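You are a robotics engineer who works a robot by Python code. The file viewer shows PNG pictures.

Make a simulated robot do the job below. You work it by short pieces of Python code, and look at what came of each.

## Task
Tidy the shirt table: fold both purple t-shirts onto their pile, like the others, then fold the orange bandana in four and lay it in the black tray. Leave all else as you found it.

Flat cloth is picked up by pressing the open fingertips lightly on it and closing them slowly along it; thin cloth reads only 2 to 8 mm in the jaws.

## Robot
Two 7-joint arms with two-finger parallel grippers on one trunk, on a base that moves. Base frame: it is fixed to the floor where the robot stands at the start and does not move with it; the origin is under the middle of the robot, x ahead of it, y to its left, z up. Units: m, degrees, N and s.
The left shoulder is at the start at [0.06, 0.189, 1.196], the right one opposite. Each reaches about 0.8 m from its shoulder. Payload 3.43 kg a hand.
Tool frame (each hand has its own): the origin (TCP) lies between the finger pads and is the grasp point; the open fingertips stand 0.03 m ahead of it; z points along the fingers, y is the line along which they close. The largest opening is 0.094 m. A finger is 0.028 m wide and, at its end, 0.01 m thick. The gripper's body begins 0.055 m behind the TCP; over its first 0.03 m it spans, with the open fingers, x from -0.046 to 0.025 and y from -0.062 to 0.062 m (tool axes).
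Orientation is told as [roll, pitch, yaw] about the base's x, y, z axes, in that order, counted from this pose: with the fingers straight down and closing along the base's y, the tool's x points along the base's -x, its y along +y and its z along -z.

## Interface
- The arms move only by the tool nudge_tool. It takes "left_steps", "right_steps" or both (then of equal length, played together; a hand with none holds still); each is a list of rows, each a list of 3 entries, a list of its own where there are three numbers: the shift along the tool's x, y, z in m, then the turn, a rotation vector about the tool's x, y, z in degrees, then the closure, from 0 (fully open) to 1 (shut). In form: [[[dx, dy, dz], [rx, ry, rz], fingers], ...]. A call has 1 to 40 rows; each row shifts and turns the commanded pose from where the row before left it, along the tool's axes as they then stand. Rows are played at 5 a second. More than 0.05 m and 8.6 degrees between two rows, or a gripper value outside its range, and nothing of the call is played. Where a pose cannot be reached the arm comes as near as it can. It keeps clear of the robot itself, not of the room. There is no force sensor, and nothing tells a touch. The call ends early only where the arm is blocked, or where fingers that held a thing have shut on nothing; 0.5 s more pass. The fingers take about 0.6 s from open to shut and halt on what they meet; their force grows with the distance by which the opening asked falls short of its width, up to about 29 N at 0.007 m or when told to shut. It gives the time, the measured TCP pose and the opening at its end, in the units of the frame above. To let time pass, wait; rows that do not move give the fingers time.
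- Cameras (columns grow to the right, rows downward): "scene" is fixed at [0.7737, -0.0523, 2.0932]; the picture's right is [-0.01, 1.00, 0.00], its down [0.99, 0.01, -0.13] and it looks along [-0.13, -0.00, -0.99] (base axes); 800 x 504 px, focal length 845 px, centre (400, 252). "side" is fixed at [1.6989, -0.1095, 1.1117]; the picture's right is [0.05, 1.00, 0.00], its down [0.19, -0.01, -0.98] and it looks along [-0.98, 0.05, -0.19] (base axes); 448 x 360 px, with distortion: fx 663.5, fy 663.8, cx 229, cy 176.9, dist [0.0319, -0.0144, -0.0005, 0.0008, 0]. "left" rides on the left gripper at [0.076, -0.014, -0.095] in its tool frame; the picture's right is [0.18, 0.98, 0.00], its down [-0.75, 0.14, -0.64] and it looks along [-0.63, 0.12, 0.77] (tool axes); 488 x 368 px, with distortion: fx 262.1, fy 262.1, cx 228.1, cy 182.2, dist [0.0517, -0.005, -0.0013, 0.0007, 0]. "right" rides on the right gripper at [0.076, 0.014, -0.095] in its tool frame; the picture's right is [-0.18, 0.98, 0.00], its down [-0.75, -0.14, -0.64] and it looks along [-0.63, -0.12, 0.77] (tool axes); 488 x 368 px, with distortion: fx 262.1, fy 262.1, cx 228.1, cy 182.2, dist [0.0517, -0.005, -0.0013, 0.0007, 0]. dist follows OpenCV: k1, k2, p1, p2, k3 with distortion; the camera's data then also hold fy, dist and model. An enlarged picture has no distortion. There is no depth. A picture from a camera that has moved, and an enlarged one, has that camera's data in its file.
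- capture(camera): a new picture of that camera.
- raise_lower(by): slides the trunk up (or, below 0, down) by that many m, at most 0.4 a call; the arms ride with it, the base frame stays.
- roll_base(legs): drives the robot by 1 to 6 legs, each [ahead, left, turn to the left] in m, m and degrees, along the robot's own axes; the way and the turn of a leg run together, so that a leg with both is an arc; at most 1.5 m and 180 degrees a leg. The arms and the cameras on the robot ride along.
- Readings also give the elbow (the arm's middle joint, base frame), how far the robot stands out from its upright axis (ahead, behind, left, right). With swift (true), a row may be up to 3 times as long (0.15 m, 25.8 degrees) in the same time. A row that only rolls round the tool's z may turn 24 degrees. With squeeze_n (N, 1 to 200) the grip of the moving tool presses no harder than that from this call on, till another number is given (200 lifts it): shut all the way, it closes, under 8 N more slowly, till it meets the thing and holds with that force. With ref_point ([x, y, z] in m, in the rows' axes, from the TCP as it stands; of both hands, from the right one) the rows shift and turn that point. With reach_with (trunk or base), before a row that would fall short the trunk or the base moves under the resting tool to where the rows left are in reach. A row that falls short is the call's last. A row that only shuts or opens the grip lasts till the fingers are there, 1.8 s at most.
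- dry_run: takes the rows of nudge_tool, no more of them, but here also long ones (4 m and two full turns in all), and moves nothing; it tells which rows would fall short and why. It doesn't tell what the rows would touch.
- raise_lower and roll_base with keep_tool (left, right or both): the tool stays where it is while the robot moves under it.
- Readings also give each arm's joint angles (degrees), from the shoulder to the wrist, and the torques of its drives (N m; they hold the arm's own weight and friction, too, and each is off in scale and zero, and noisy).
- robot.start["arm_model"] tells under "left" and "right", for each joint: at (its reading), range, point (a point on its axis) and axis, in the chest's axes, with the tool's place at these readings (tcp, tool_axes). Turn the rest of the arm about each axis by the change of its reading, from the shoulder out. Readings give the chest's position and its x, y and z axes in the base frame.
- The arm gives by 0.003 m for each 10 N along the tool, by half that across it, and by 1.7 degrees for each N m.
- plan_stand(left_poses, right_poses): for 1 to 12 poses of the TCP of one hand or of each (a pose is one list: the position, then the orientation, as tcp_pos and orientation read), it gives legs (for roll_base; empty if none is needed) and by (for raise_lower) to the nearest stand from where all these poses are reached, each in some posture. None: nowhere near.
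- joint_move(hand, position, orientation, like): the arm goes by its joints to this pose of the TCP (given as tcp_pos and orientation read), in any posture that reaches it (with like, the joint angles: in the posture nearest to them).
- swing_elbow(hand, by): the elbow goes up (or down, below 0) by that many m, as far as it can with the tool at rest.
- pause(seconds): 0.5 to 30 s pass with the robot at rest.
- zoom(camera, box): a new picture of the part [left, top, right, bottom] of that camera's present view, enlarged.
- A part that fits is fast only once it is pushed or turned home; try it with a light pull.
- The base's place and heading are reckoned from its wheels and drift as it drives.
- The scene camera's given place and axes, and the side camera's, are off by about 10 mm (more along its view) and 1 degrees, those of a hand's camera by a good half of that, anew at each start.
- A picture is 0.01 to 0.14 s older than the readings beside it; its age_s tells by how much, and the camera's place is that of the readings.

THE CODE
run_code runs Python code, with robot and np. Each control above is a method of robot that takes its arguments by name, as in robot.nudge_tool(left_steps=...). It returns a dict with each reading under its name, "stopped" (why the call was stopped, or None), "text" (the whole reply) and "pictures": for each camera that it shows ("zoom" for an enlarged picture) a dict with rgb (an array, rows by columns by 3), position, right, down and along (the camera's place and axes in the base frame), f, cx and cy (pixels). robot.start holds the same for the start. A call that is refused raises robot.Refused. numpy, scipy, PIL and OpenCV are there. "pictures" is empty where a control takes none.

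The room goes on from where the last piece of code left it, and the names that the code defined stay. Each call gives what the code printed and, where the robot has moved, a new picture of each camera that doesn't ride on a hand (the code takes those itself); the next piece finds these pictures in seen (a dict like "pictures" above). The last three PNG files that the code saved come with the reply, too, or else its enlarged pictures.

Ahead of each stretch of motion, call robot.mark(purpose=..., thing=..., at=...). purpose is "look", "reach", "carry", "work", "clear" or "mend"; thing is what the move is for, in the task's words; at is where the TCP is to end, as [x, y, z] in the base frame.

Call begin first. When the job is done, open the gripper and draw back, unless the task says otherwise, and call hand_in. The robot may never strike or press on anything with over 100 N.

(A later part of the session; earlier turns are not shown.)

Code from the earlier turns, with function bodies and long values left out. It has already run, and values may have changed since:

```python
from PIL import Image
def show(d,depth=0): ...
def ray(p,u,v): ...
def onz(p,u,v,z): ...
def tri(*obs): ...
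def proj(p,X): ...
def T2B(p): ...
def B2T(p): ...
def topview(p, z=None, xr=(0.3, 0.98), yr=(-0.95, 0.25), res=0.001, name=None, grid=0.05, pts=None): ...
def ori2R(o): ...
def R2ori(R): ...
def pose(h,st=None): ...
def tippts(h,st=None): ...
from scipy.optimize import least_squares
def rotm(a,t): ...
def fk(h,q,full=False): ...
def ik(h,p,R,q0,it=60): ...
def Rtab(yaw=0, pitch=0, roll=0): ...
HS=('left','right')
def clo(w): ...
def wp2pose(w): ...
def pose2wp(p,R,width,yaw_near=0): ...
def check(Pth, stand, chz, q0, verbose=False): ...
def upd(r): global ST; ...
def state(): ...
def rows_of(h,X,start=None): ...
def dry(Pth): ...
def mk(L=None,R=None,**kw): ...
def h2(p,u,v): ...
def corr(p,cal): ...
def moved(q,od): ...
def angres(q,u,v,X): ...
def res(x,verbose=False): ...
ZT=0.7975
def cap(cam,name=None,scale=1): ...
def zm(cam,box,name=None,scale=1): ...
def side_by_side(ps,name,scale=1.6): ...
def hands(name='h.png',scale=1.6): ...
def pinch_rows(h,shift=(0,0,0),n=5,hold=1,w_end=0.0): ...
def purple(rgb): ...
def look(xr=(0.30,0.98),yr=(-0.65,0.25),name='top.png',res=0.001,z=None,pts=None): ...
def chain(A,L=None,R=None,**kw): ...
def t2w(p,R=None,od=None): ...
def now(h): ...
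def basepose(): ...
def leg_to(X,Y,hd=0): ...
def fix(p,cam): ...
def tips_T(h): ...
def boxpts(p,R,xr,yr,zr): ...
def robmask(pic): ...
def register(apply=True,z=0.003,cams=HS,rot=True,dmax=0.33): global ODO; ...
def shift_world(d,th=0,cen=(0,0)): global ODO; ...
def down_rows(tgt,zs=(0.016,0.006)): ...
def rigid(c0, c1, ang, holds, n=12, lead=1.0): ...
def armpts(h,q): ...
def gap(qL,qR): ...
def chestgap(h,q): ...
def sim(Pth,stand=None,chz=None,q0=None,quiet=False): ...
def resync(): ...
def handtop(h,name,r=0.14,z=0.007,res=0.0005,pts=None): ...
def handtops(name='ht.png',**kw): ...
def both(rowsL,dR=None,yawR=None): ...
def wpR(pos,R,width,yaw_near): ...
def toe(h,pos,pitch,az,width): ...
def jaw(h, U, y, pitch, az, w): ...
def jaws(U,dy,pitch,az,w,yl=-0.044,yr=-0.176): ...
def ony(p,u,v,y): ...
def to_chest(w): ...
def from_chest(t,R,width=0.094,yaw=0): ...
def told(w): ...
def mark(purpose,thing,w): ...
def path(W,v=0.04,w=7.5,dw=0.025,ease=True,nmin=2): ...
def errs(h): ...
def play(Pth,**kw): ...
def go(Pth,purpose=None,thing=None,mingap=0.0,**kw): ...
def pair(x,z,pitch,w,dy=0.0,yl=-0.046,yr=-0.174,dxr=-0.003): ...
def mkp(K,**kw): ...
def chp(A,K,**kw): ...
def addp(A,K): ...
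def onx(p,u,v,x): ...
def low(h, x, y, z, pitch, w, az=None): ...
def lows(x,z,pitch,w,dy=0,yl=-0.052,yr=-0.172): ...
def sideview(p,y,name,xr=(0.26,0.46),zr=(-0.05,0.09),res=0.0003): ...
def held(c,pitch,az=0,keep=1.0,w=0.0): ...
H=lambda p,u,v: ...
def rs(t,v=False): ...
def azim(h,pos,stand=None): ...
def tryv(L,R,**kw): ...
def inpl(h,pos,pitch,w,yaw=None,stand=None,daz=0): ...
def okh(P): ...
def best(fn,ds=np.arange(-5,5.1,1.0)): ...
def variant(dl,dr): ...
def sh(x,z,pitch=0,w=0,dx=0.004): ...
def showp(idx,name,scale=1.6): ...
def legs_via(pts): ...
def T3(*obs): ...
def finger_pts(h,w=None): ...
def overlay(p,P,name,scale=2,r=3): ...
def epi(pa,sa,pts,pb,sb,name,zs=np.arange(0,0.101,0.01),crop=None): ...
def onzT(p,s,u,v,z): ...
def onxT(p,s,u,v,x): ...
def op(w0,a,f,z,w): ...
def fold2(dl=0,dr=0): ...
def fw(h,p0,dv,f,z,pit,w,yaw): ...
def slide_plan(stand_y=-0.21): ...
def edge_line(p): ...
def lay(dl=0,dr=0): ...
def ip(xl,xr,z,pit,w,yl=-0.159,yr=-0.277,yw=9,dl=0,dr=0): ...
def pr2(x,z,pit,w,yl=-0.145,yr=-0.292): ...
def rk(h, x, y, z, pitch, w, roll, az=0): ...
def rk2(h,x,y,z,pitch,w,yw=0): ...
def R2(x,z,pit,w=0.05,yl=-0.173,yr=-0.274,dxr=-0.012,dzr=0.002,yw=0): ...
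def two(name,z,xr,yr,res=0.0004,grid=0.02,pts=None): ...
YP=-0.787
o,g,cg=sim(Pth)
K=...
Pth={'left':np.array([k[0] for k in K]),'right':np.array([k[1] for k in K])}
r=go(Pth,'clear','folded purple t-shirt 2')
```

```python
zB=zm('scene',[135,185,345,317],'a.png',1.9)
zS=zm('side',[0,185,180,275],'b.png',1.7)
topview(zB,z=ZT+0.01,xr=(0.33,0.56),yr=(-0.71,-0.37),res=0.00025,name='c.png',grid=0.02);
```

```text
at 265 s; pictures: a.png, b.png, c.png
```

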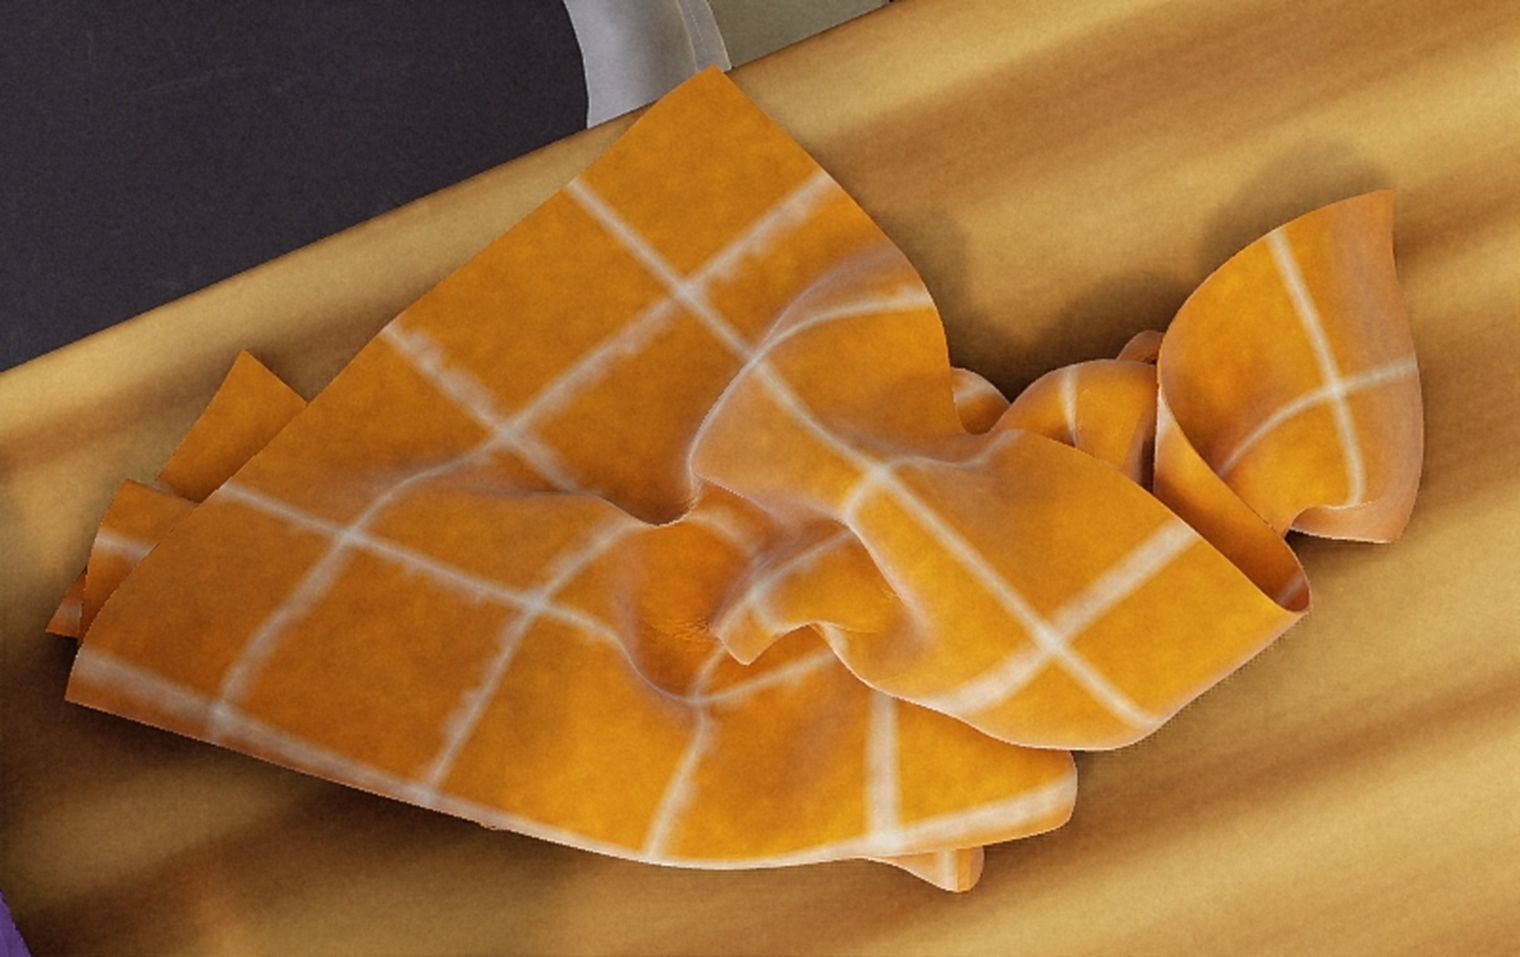

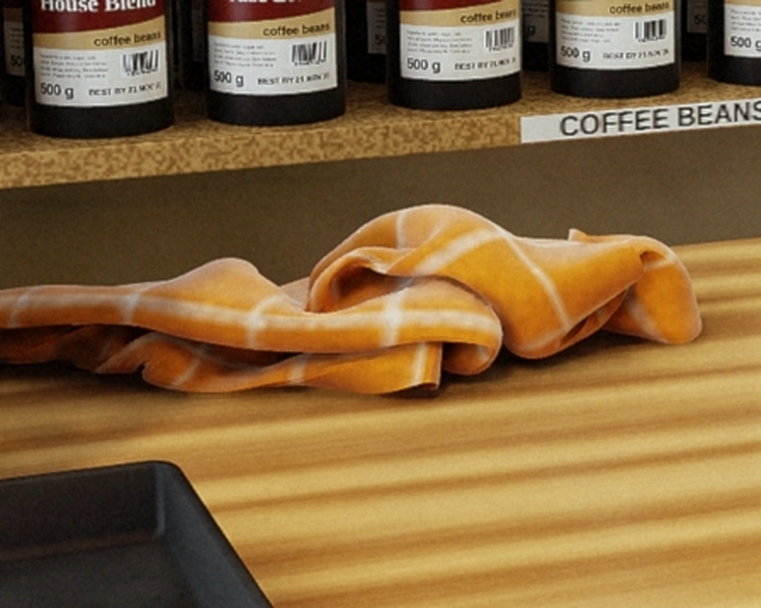

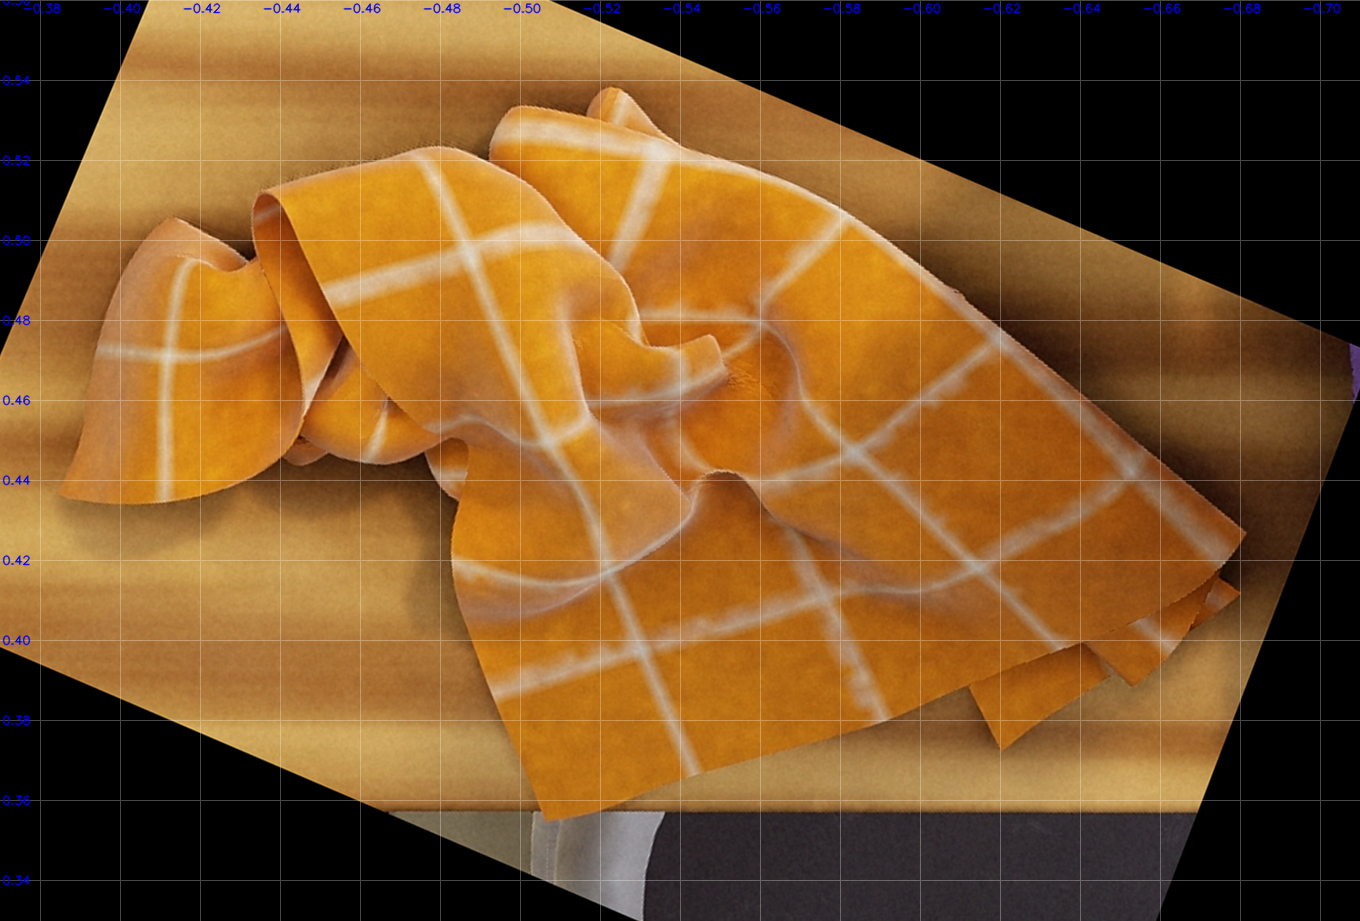

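```python
K=[held((0.595,YP,0.20),1,w=0.088),held((0.505,YP,0.255),19,w=0.07)]
Pth=mk(L=[K[0][0],K[1][0],toe('left',[0.43,-0.70,0.25],41,-15,0.05)],R=[K[0][1],K[1][1],toe('right',[0.41,-0.89,0.25],39,9,0.05)],v=0.045,w=8)
o,g,cg=sim(Pth); print(np.round(o['left'][1][:,4:6]).astype(int).T,np.round(o['right'][1][:,4:6]).astype(int).T)
r=go(Pth,'clear','folded purple t-shirt 2')
if r: hands('c.png')
```

```text
SIM n 9 ik {'left': 0.0002, 'right': 0.0002} arm gap [0.085 0.085 0.087 0.088 0.083 0.083 0.092 0.105 0.111] chest gap {'left': 0.062, 'right': 0.058}
[[-155 -153 -148 -138 -116  -84  -17   15   21]
 [ -52  -45  -35  -25  -15   -8   -7  -19  -24]] [[-156 -154 -147 -136 -116  -84  -43    3   10]
 [ -53  -47  -37  -28  -18  -11   -8  -18  -24]]
SIM n 9 ik {'left': 0.0002, 'right': 0.0002} arm gap [0.085 0.085 0.087 0.088 0.083 0.083 0.092 0.105 0.111] chest gap {'left': 0.062, 'right': 0.058}
DRY: every row is in reach
left cmd [   0.43    -0.7      0.25  -109.547   39.324  -12.68     0.05 ] err mm [-0.8 -1.2  0.4] deg 0.4 w 0.0491 q [-28 -13  40 137  21 -26 -99] tau [-1.18, -6.95, -10.04, -4.12]
right cmd [  0.41   -0.89    0.25  101.519  38.431   7.22    0.05 ] err mm [-1.1 -0.7 -0.7] deg 0.5 w 0.0517 q [-17 -10  31 148   9 -28 -92] tau [-0.65, -5.75, -8.35, -2.41]
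at 270 s; pictures: scene, side, c.png
```

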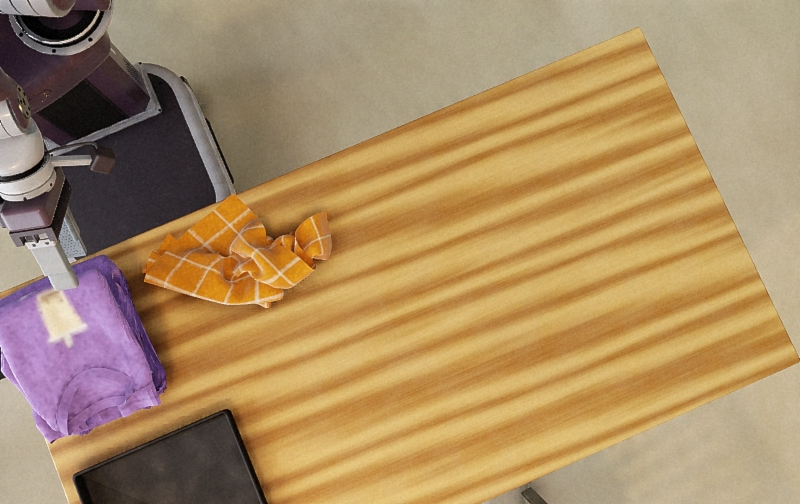

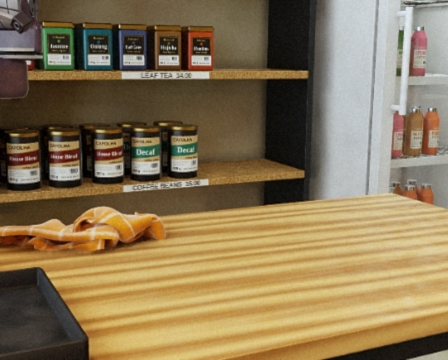

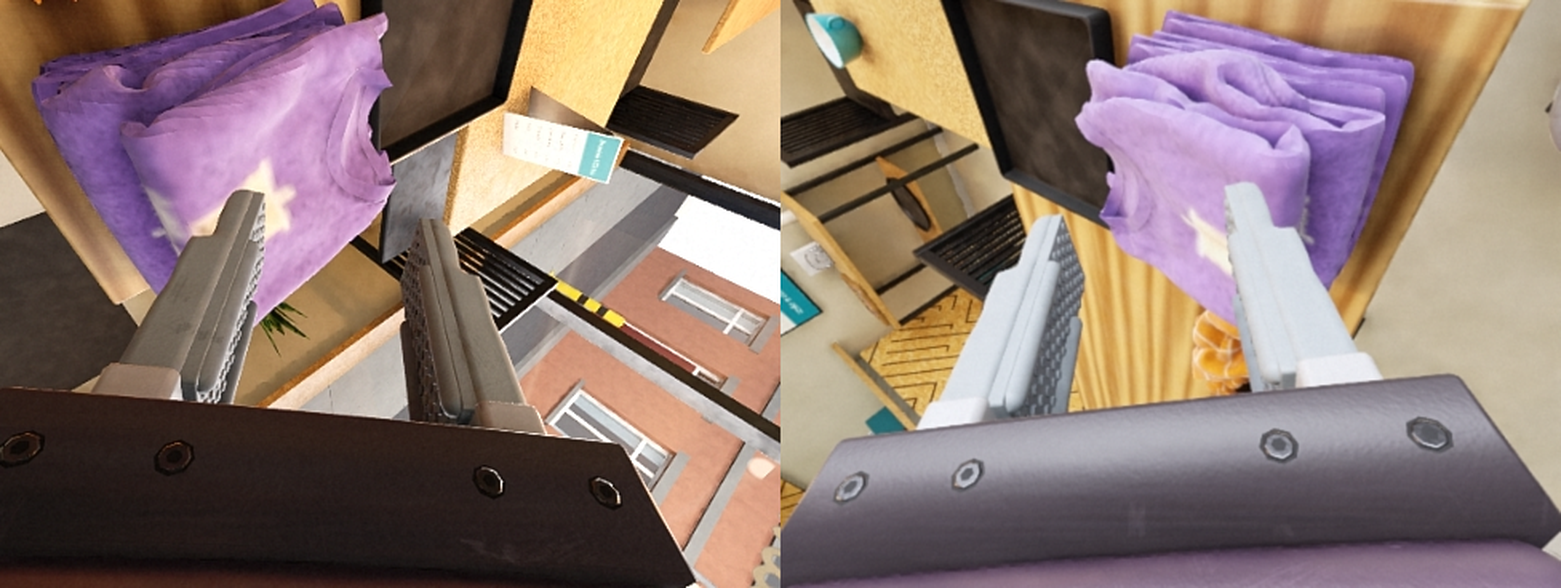

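```python
zP=zm('scene',[0,240,200,470]); topview(zP,z=ZT+0.115,xr=(0.33,0.68),yr=(-0.95,-0.62),res=0.0005,name='a.png',grid=0.02)
a=zm('left',[0,0,280,210],'b.png',2); b=zm('right',[170,0,450,210],'c.png',2)
```

```text
at 270 s; pictures: a.png, b.png, c.png
```

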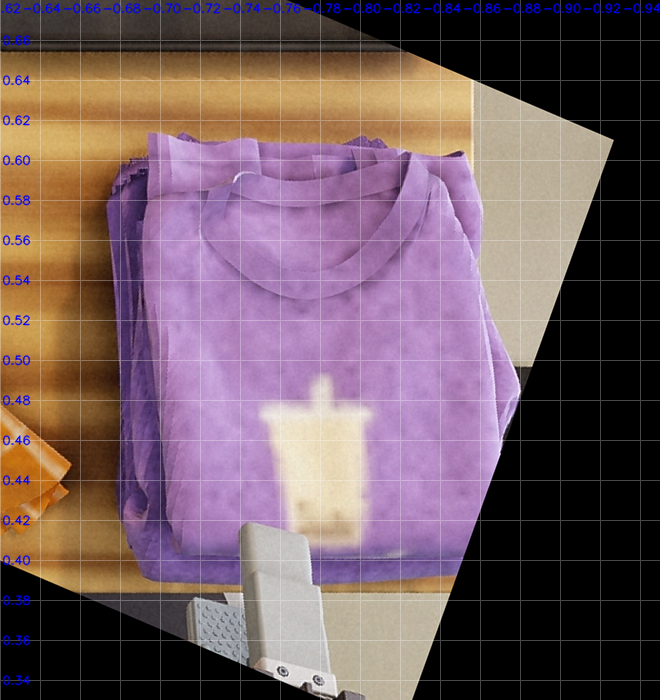

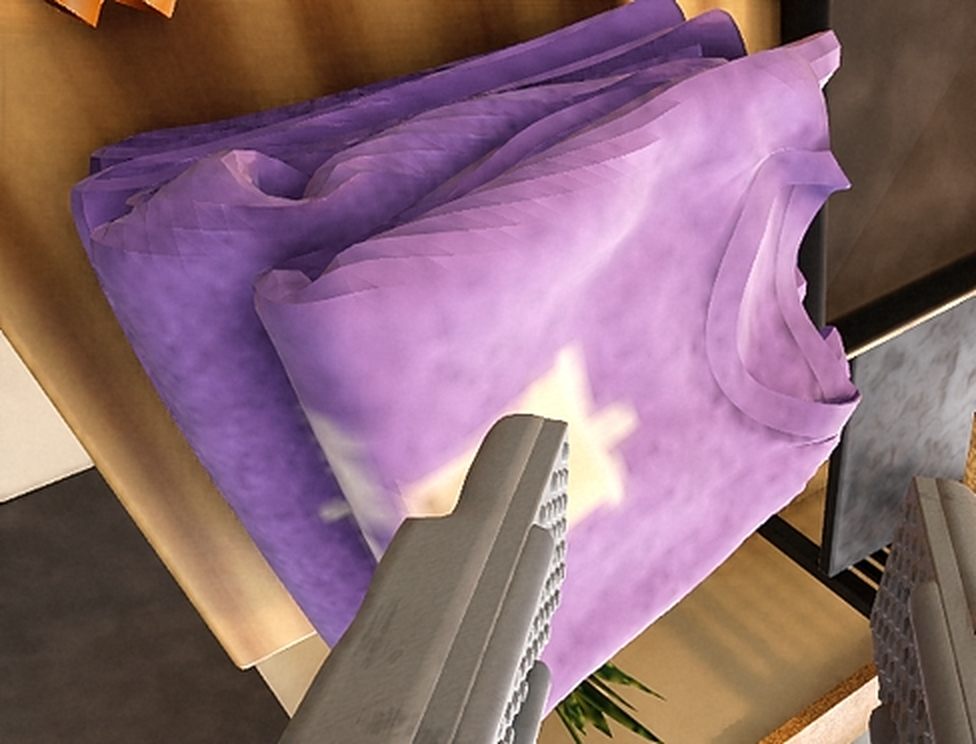

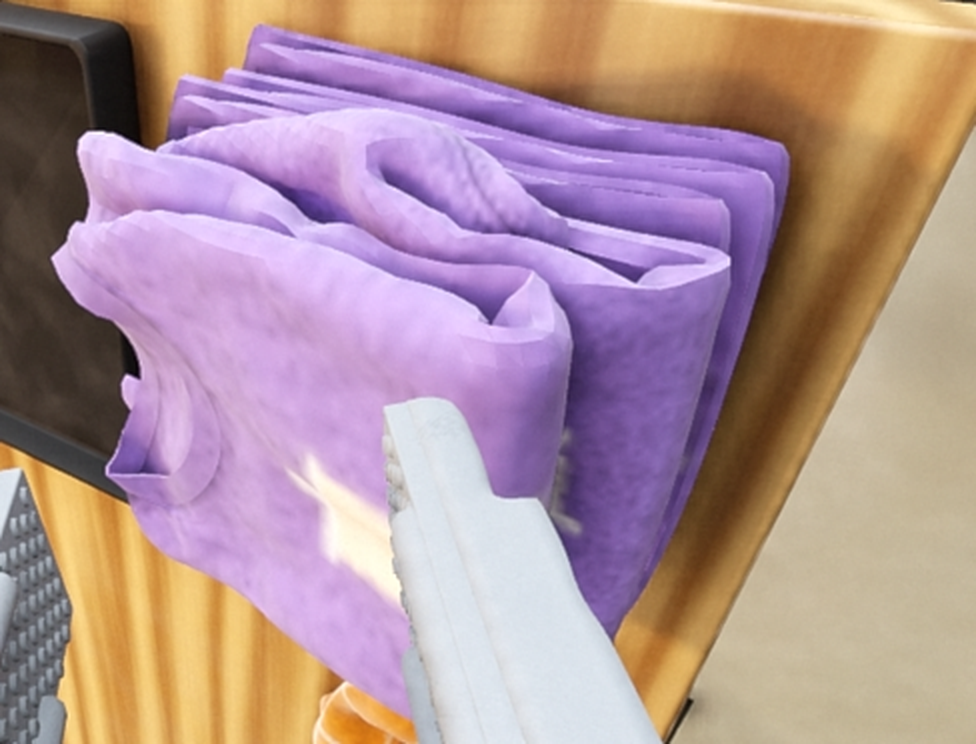

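```python
robot.mark(purpose='reach',thing='orange bandana, two corners',at=told([0.445,-0.40,0.01,-90,0,0,0.03])[0])
lg=leg_to(-0.08,-0.37); print(lg)
r=upd(robot.roll_base(legs=[lg])); resync(); state()
hands('c.png')
register(apply=False,dmax=0.5)
```

```text
[-0.14363249233385678, 0.3944551364411843, 0.6299798021038612]
t 272.3 base [-0.079 -0.364 -0.23 ] chest z 1.1964
left [   0.2859   -0.2988    0.2504 -109.0802   39.4085  -11.9716    0.0491] q [-27.6, -13.0, 40.2, 137.1, 20.7, -25.9, -98.9] tau [-1.26, -6.76, -10.1, -3.98, 0.0, -1.04, -0.06]
right [  0.2677  -0.4887   0.2493 102.3273  38.1151   7.8851   0.0517] q [-17.3, -10.0, 30.8, 148.0, 9.8, -27.7, -92.8] tau [-0.53, -6.17, -8.5, -2.34, -0.12, -0.44, -0.06]
left shift mm [-2.2  5.2] ncc 0.087 33914
right shift mm [-1.9 15.6] ncc 0.382 33906
joint [-2.9 15.6] -0.37327258194742813 0.2249404623770207
at 272 s; pictures: scene, side, c.png
```

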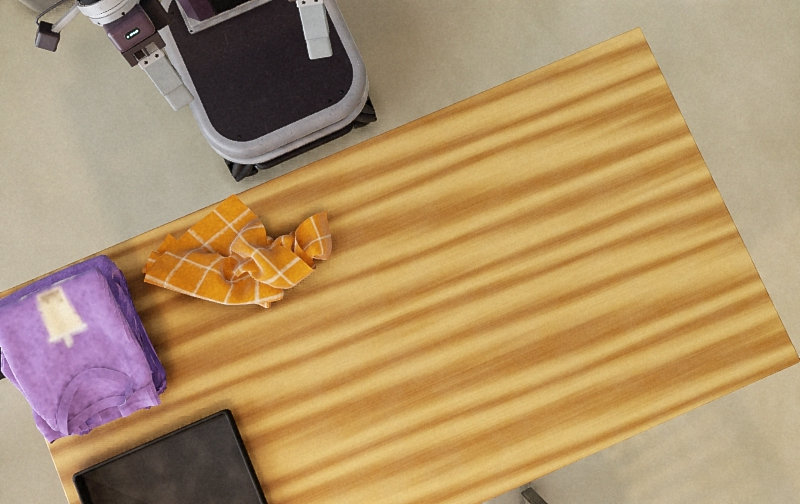

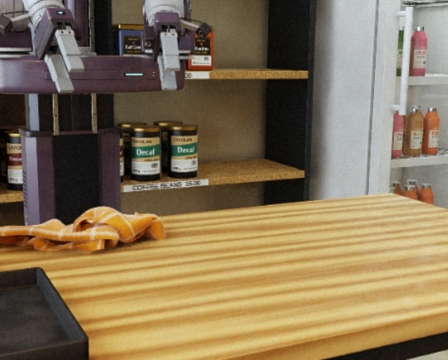

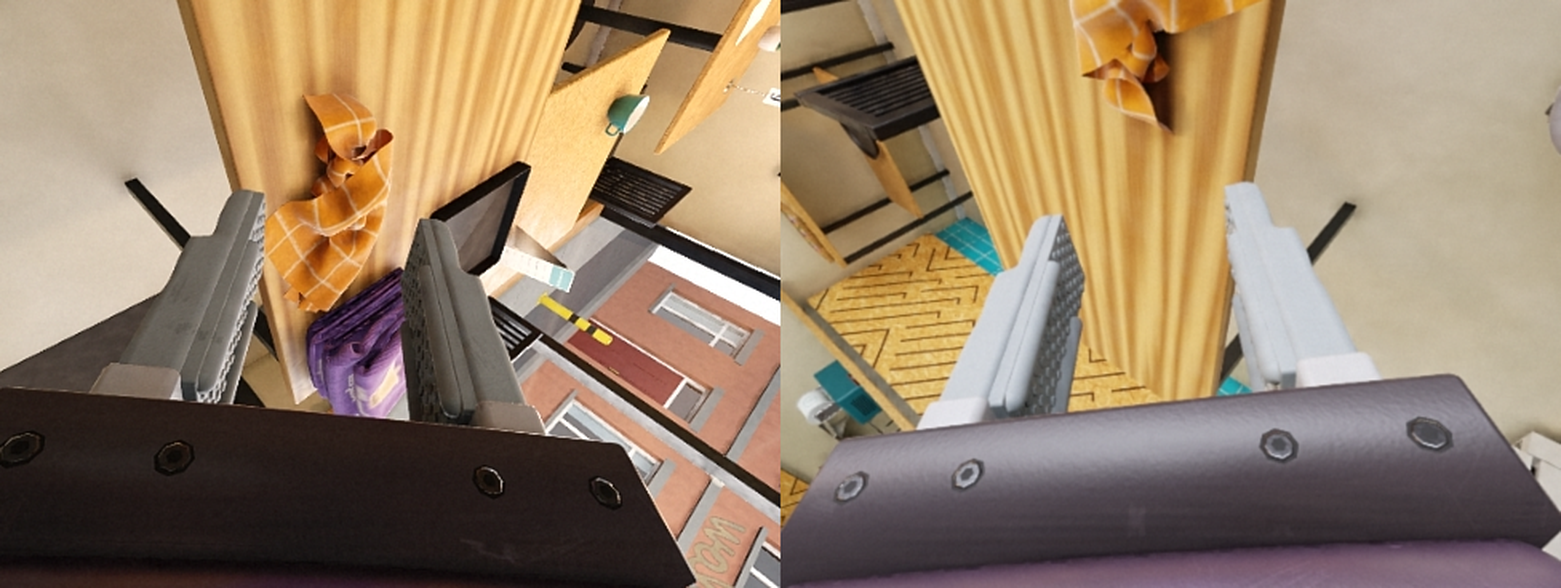

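```python
a=zm('left',[140,40,280,150],'a.png',2.2); b=zm('right',[170,0,310,105],'b.png',2.2)
sF=zm('scene',[110,0,370,200],'c.png',1.5)
for h in HS: print(np.round(tips_T(h),4)-[0,0,ZT])
```

```text
[[ 0.2646 -0.3066  0.2343]
 [ 0.2573 -0.3046  0.2277]
 [ 0.2712 -0.2814  0.2344]
 [ 0.2639 -0.2794  0.2279]
 [ 0.3005 -0.3161  0.2664]
 [ 0.3078 -0.3181  0.273 ]
 [ 0.3071 -0.291   0.2666]
 [ 0.3144 -0.2929  0.2731]]
[[ 0.2854 -0.4725  0.2656]
 [ 0.2931 -0.4713  0.2718]
 [ 0.2897 -0.4982  0.2655]
 [ 0.2974 -0.4969  0.2717]
 [ 0.2456 -0.4792  0.2332]
 [ 0.238  -0.4805  0.2269]
 [ 0.25   -0.5048  0.2331]
 [ 0.2423 -0.5061  0.2268]]
at 272 s; pictures: a.png, b.png, c.png
```

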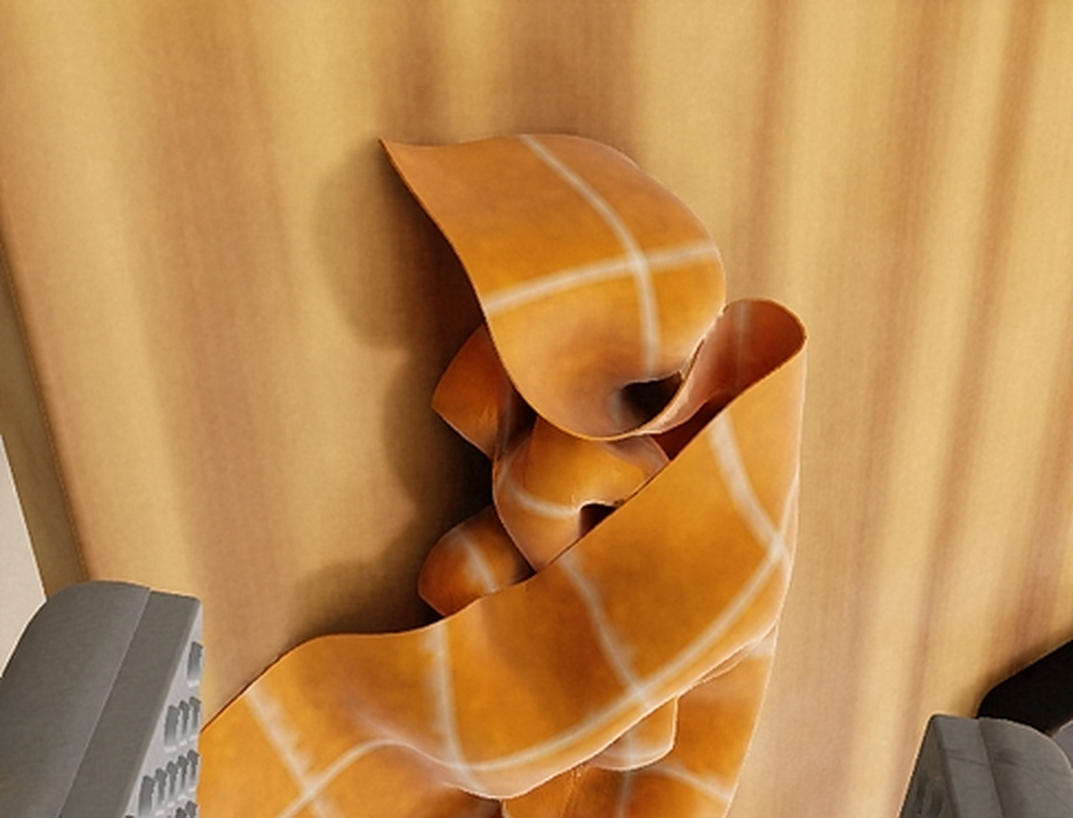

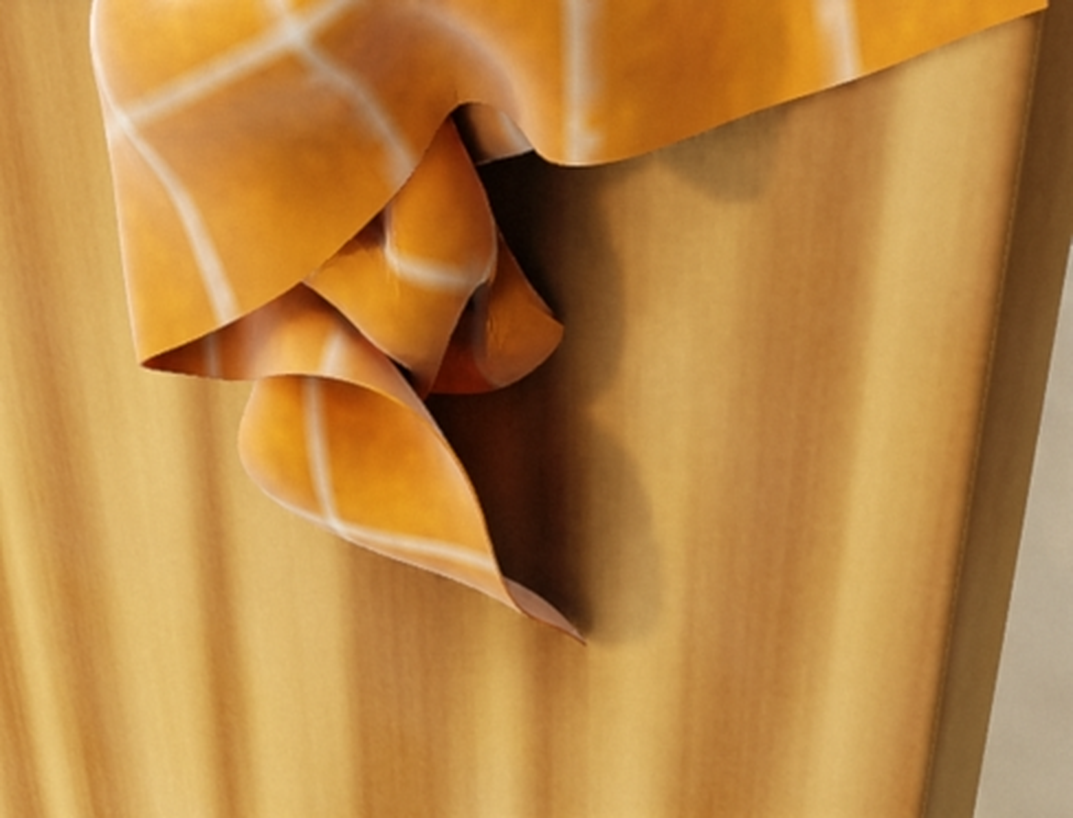

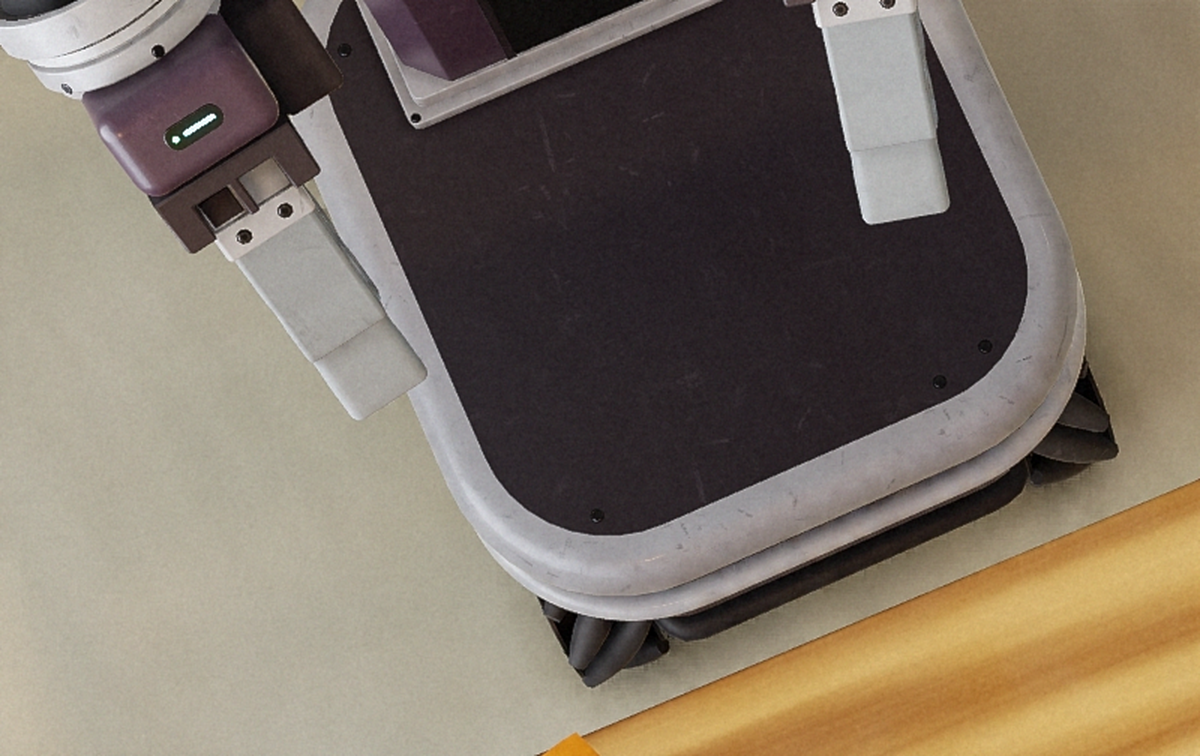

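```python
print(onzT(sF,1.5,865,224,0.272),onzT(sF,1.5,950,212,0.272),onzT(sF,1.5,357,420,0.271),onzT(sF,1.5,428,376,0.271))
S=1.9
feats={'C':[(zB,S,1391,191),(a,2.2,381,140),(b,2.2,587,645)],
 'e2line':[(zB,S,1275,233),(a,2.2,484,310),(b,2.2,497,567)],
 'cross':[(zB,S,1336,390),(a,2.2,640,265),(b,2.2,335,527)],
 'e3line':[(zB,S,1417,368),(a,2.2,526,136)],
 'A':[(zB,S,716,65),(b,2.2,1047,8)],
 'A-line1':[(zB,S,828,178),(a,2.2,250,685),(b,2.2,850,80)],
 'A-line2':[(zB,S,930,297),(a,2.2,437,628),(b,2.2,580,164)],
 'line4':[(zB,S,1188,530),(a,2.2,718,422),(b,2.2,230,322)],
 'cross2':[(zB,S,1048,642),(a,2.2,778,545),(b,2.2,122,120)]}
cen=np.array([0.43,-0.45])
def trw(p,t):
    if p['cam']=='scene': return p
    cc=T2B([*cen,0]); Rz=rotm([0,0,1],t[2]); return moved(p,np.r_[(cc-Rz@cc+T2B([t[0],t[1],0]))[:2],t[2]])
def rs(t,v=False):
    r=[t[2]/0.01]
    for n,obs in feats.items():
        X,e=T3(*[(trw(p,t),s,u,v_) for p,s,u,v_ in obs]) if v else (None,None)
        X2,e2=tri(*[(trw(p,t),u/s,v_/s) for p,s,u,v_ in obs]); r+=list(np.array(e2)/0.001)
        if v: print(n,X,e)
    return np.array(r)
s_=least_squares(rs,[0,0,0],x_scale=0.01,loss='soft_l1'); print(s_.x); rs(s_.x,True);
```

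```text
[ 0.3029 -0.327   0.272 ] [ 0.3101 -0.2997  0.272 ] [ 0.2984 -0.5049  0.271 ] [ 0.2937 -0.4782  0.271 ]
[ 0.0013 -0.0062  0.017 ]
C [ 0.4354 -0.3846  0.0025] [0.4 0.4 0.4]
e2line [ 0.439  -0.4104  0.0282] [0.2 0.4 0.3]
cross [ 0.4757 -0.4113  0.0335] [0.4 0.4 0.7]
e3line [ 0.4722 -0.3946  0.0004] [0.1 0.1]
A [ 0.3531 -0.5065  0.0015] [0.4 0.4]
A-line1 [ 0.3853 -0.4935  0.0011] [0.6 0.3 0.4]
A-line2 [ 0.4222 -0.4819  0.0243] [0.4 0.4 0. ]
line4 [ 0.4914 -0.4499  0.0411] [0.3 0.4 0.3]
cross2 [ 0.5034 -0.4838  0.0499] [0.5 0.6 0.7]
at 272 s; pictures: none, as the robot has not moved
```

```python
shift_world(s_.x[:2],s_.x[2],cen); state()
tL=[0.4605,-0.3975,0.0,-103,0,0,0.03]; tR=[0.3767,-0.5217,0.0,20,0,0,0.03]
def app(dl,dr):
    K=[(inpl('left',(0.35,-0.335,0.20),26,0.043,-108,daz=dl),inpl('right',(0.305,-0.503,0.19),24,0.043,76,daz=dr)),
       (inpl('left',(0.425,-0.376,0.125),11,0.035,-105,daz=dl),inpl('right',(0.352,-0.516,0.115),9,0.035,45,daz=dr)),
       ([0.458,-0.396,0.07,-103,0,0,0.03],[0.375,-0.5215,0.05,22,0,0,0.03]),
       ([*tL[:2],0.048,*tL[3:]],[*tR[:2],0.025,*tR[3:]])]
    return mkp(K,v=0.045,w=8.2)
dl,dr=best(app); P=app(dl,dr); o,g,cg=sim(P)
for h in HS: print(np.round(o[h][1][:,4:]).astype(int).T)
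print(dry(chp(P,[(tL,tR)]))['text'][:300])
```

```text
t 272.3 base [-0.079 -0.379  0.743] chest z 1.1964
left [   0.2847   -0.3075    0.2504 -107.8443   39.6039  -11.1853    0.0491] q [-27.6, -13.0, 40.2, 137.1, 20.7, -25.9, -98.9] tau [-1.26, -6.76, -10.1, -3.98, 0.0, -1.04, -0.06]
right [  0.2697  -0.4977   0.2493 103.5505  37.9753   8.6389   0.0517] q [-17.3, -10.0, 30.8, 148.0, 9.8, -27.7, -92.8] tau [-0.53, -6.17, -8.5, -2.34, -0.12, -0.44, -0.06]
{'left': [-1.0, 0.0], 'right': [-4.0, -3.0, -2.0, -1.0]}
SIM n 13 ik {'left': 0.0003, 'right': 0.0013} arm gap [0.107 0.101 0.095 0.088 0.08  0.072 0.065 0.06  0.054 0.05  0.048 0.048
 0.048] chest gap {'left': 0.076, 'right': 0.078}
[[ 16  11   6  -1   7   4   1   0   0   0   0   0   0]
 [-22 -15  -9  -3   3   8  14  20  27  34  42  46  46]
 [-97 -95 -92 -85 -94 -89 -85 -83 -82 -81 -80 -80 -80]]
[[  9   8   7   7   8  11  18  21  -4  -2  -1   0   0]
 [-25 -21 -16 -12  -8  -4  -2   0   5  10  14  15  14]
 [-90 -84 -78 -72 -67 -65 -65 -62 -31 -26 -21 -15 -14]]
DRY: every row is in reach
every row is in reach
at 272 s; pictures: scene, side
```

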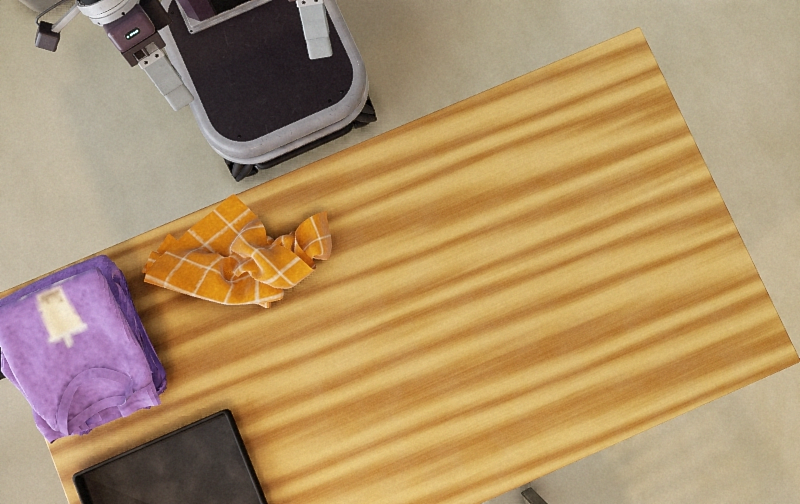

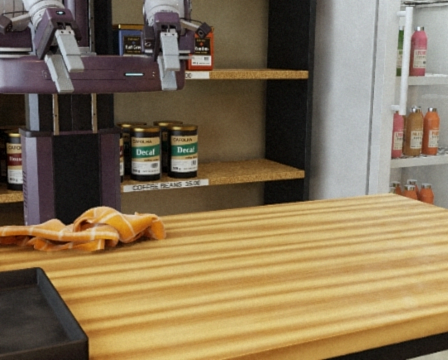

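```python
r=go(P,'reach','orange bandana, two corners')
hands('c.png')
handtops('b.png')
```

```text
SIM n 13 ik {'left': 0.0003, 'right': 0.0013} arm gap [0.107 0.101 0.095 0.088 0.08  0.072 0.065 0.06  0.054 0.05  0.048 0.048
 0.048] chest gap {'left': 0.076, 'right': 0.078}
DRY: every row is in reach
left cmd [   0.46    -0.398    0.048 -103.      -0.      -0.       0.03 ] err mm [ 0.6  3.1 -0.3] deg 0.7 w 0.0293 q [-24  70   6  61  -1  43 -79] tau [-1.32, -25.11, -14.37, -6.0]
right cmd [ 0.377 -0.522  0.025 20.    -0.    -0.     0.03 ] err mm [-0.8  3.4  0.1] deg 0.7 w 0.0298 q [ -6  48  29  86   2  17 -15] tau [-0.64, -18.63, -12.22, -2.29]
at 276 s; pictures: scene, side, c.png, b.png
```

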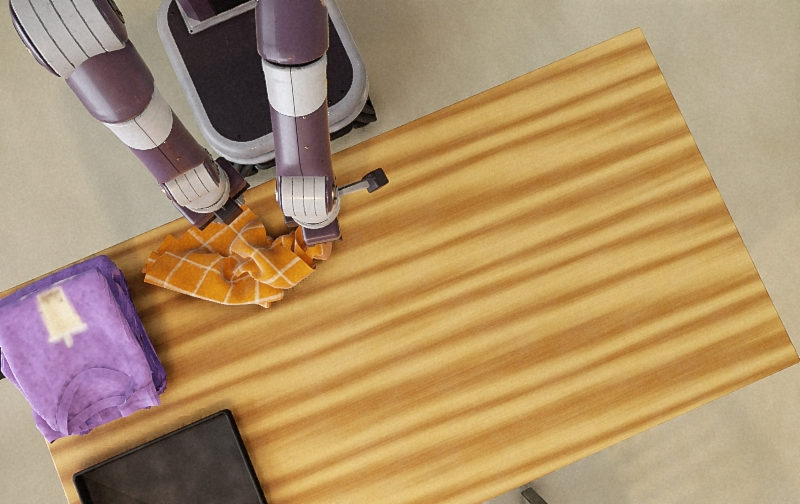

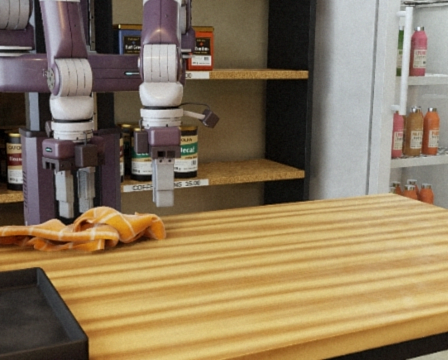

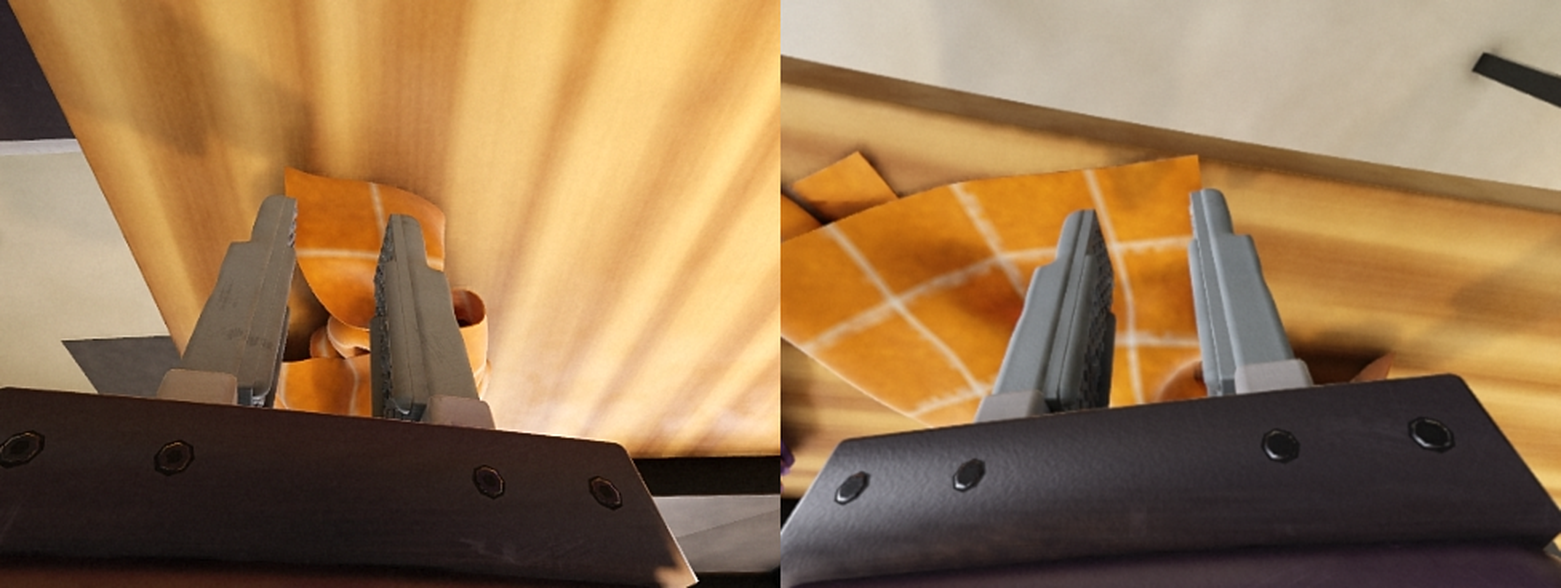

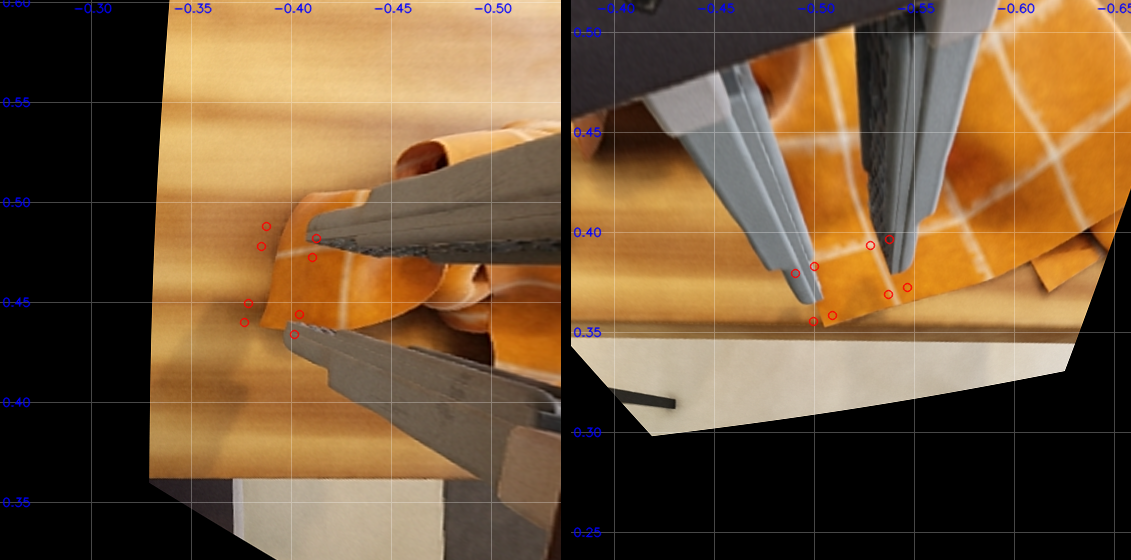

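```python
resync()
tL=[0.4635,-0.3965,-0.0015,-103,0,0,0.03]; tR=[0.3772,-0.5222,0.0005,20,0,0,0.03]
P={'left':np.array(down_rows(tL,(0.038,0.026,0.015,0.006))+[tL]),'right':np.array(down_rows(tR,(0.021,0.015,0.009,0.004))+[tR])}
r=go(P,'reach','orange bandana, two corners')
a=zm('left',[130,50,330,200],'a.png',1.6); b=zm('right',[130,50,330,200],'b.png',1.6)
handtops('c.png',z=0.002)
```

```text
SIM n 6 ik {'left': 0.0002, 'right': 0.0002} arm gap [0.049 0.048 0.048 0.048 0.048 0.048] chest gap {'left': 0.187, 'right': 0.22}
DRY: every row is in reach
left cmd [   0.464   -0.396   -0.002 -103.       0.       0.       0.03 ] err mm [-0.5 -0.2  1.9] deg 0.2 w 0.0293 q [-24  79   6  53   0  42 -80] tau [-1.53, -21.92, -12.25, -4.84]
right cmd [ 0.377 -0.522  0.    20.     0.     0.     0.03 ] err mm [-0.7  0.2  3. ] deg 0.1 w 0.0296 q [ -6  52  29  83   0  16 -13] tau [-0.86, -16.5, -9.93, -1.75]
at 278 s; pictures: scene, side, a.png, b.png, c.png
```

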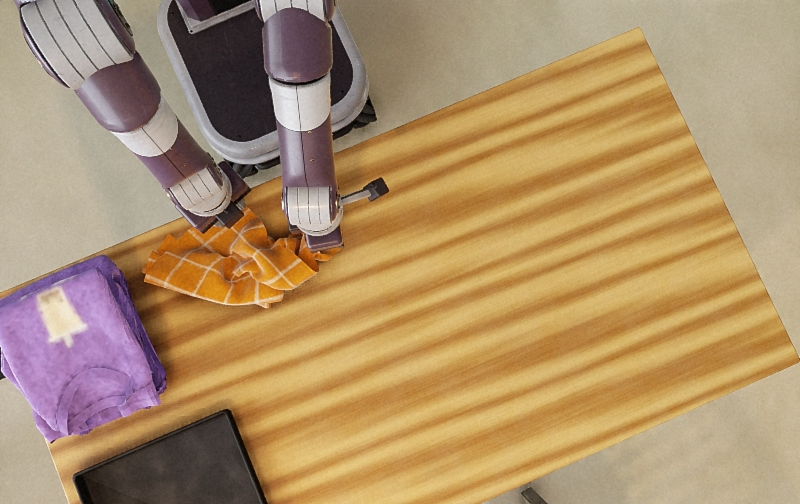

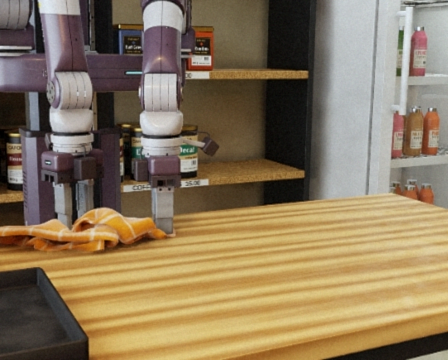

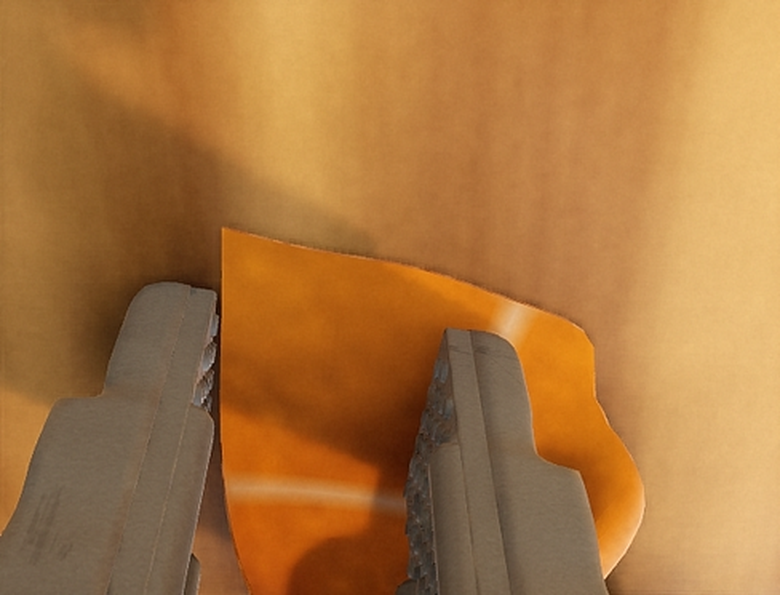

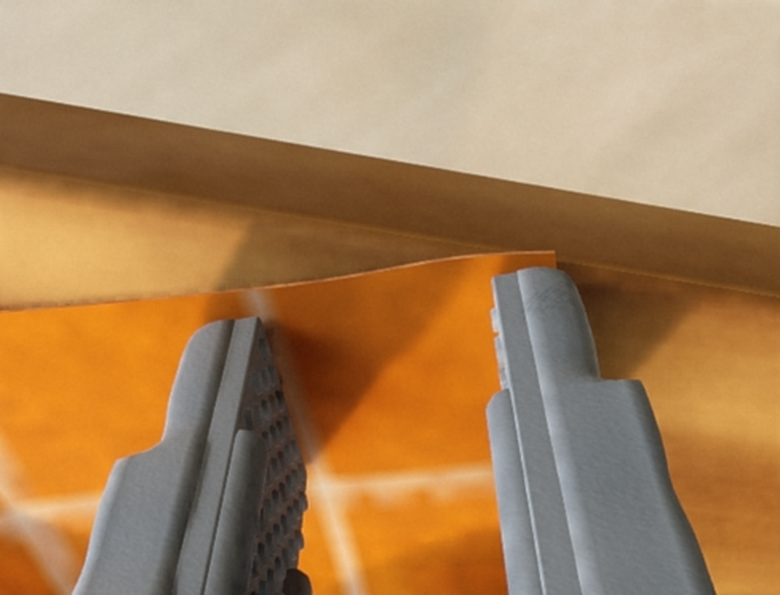

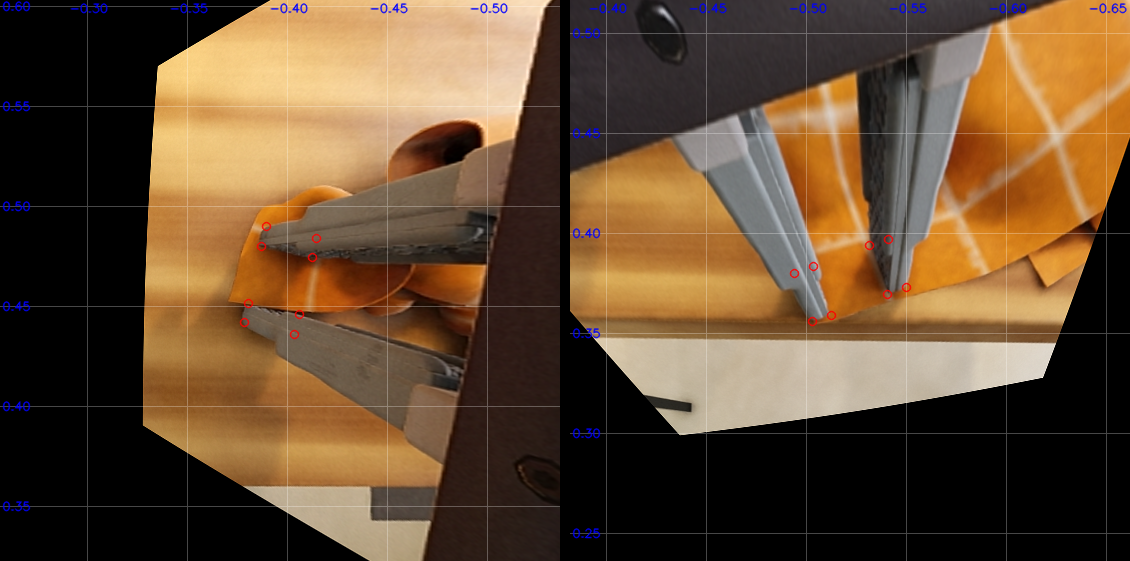

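```python
aL=np.array([np.cos(np.radians(-13)),np.sin(np.radians(-13)),0]); aR=np.array([0.342,-0.94,0])
XL=pinch_rows('left',shift=0.011*aL,n=6,hold=1); XR=pinch_rows('right',shift=0.011*aR,n=6,hold=1)
mark('work','orange bandana: pick it up by two corners and spread it',[0.30,-0.19,0.25,-90,0,0,0])
play({'left':XL,'right':XR})
a=zm('left',[130,50,330,200],'a.png',1.6); b=zm('right',[130,50,330,200],'b.png',1.6)
```

```text
left cmd [   0.474   -0.399   -0.002 -103.       0.       0.       0.   ] err mm [-1.2 -0.2  2.1] deg 0.3 w 0.0021 q [-23  82   3  49   0  46 -80] tau [-0.85, -22.82, -12.94, -5.39]
right cmd [ 0.381 -0.533  0.    20.     0.     0.     0.   ] err mm [-1.   0.9  3.3] deg 0.3 w 0.002 q [ -5  52  29  83   0  16 -14] tau [-0.22, -16.65, -9.74, -1.76]
at 279 s; pictures: scene, side, a.png, b.png
```

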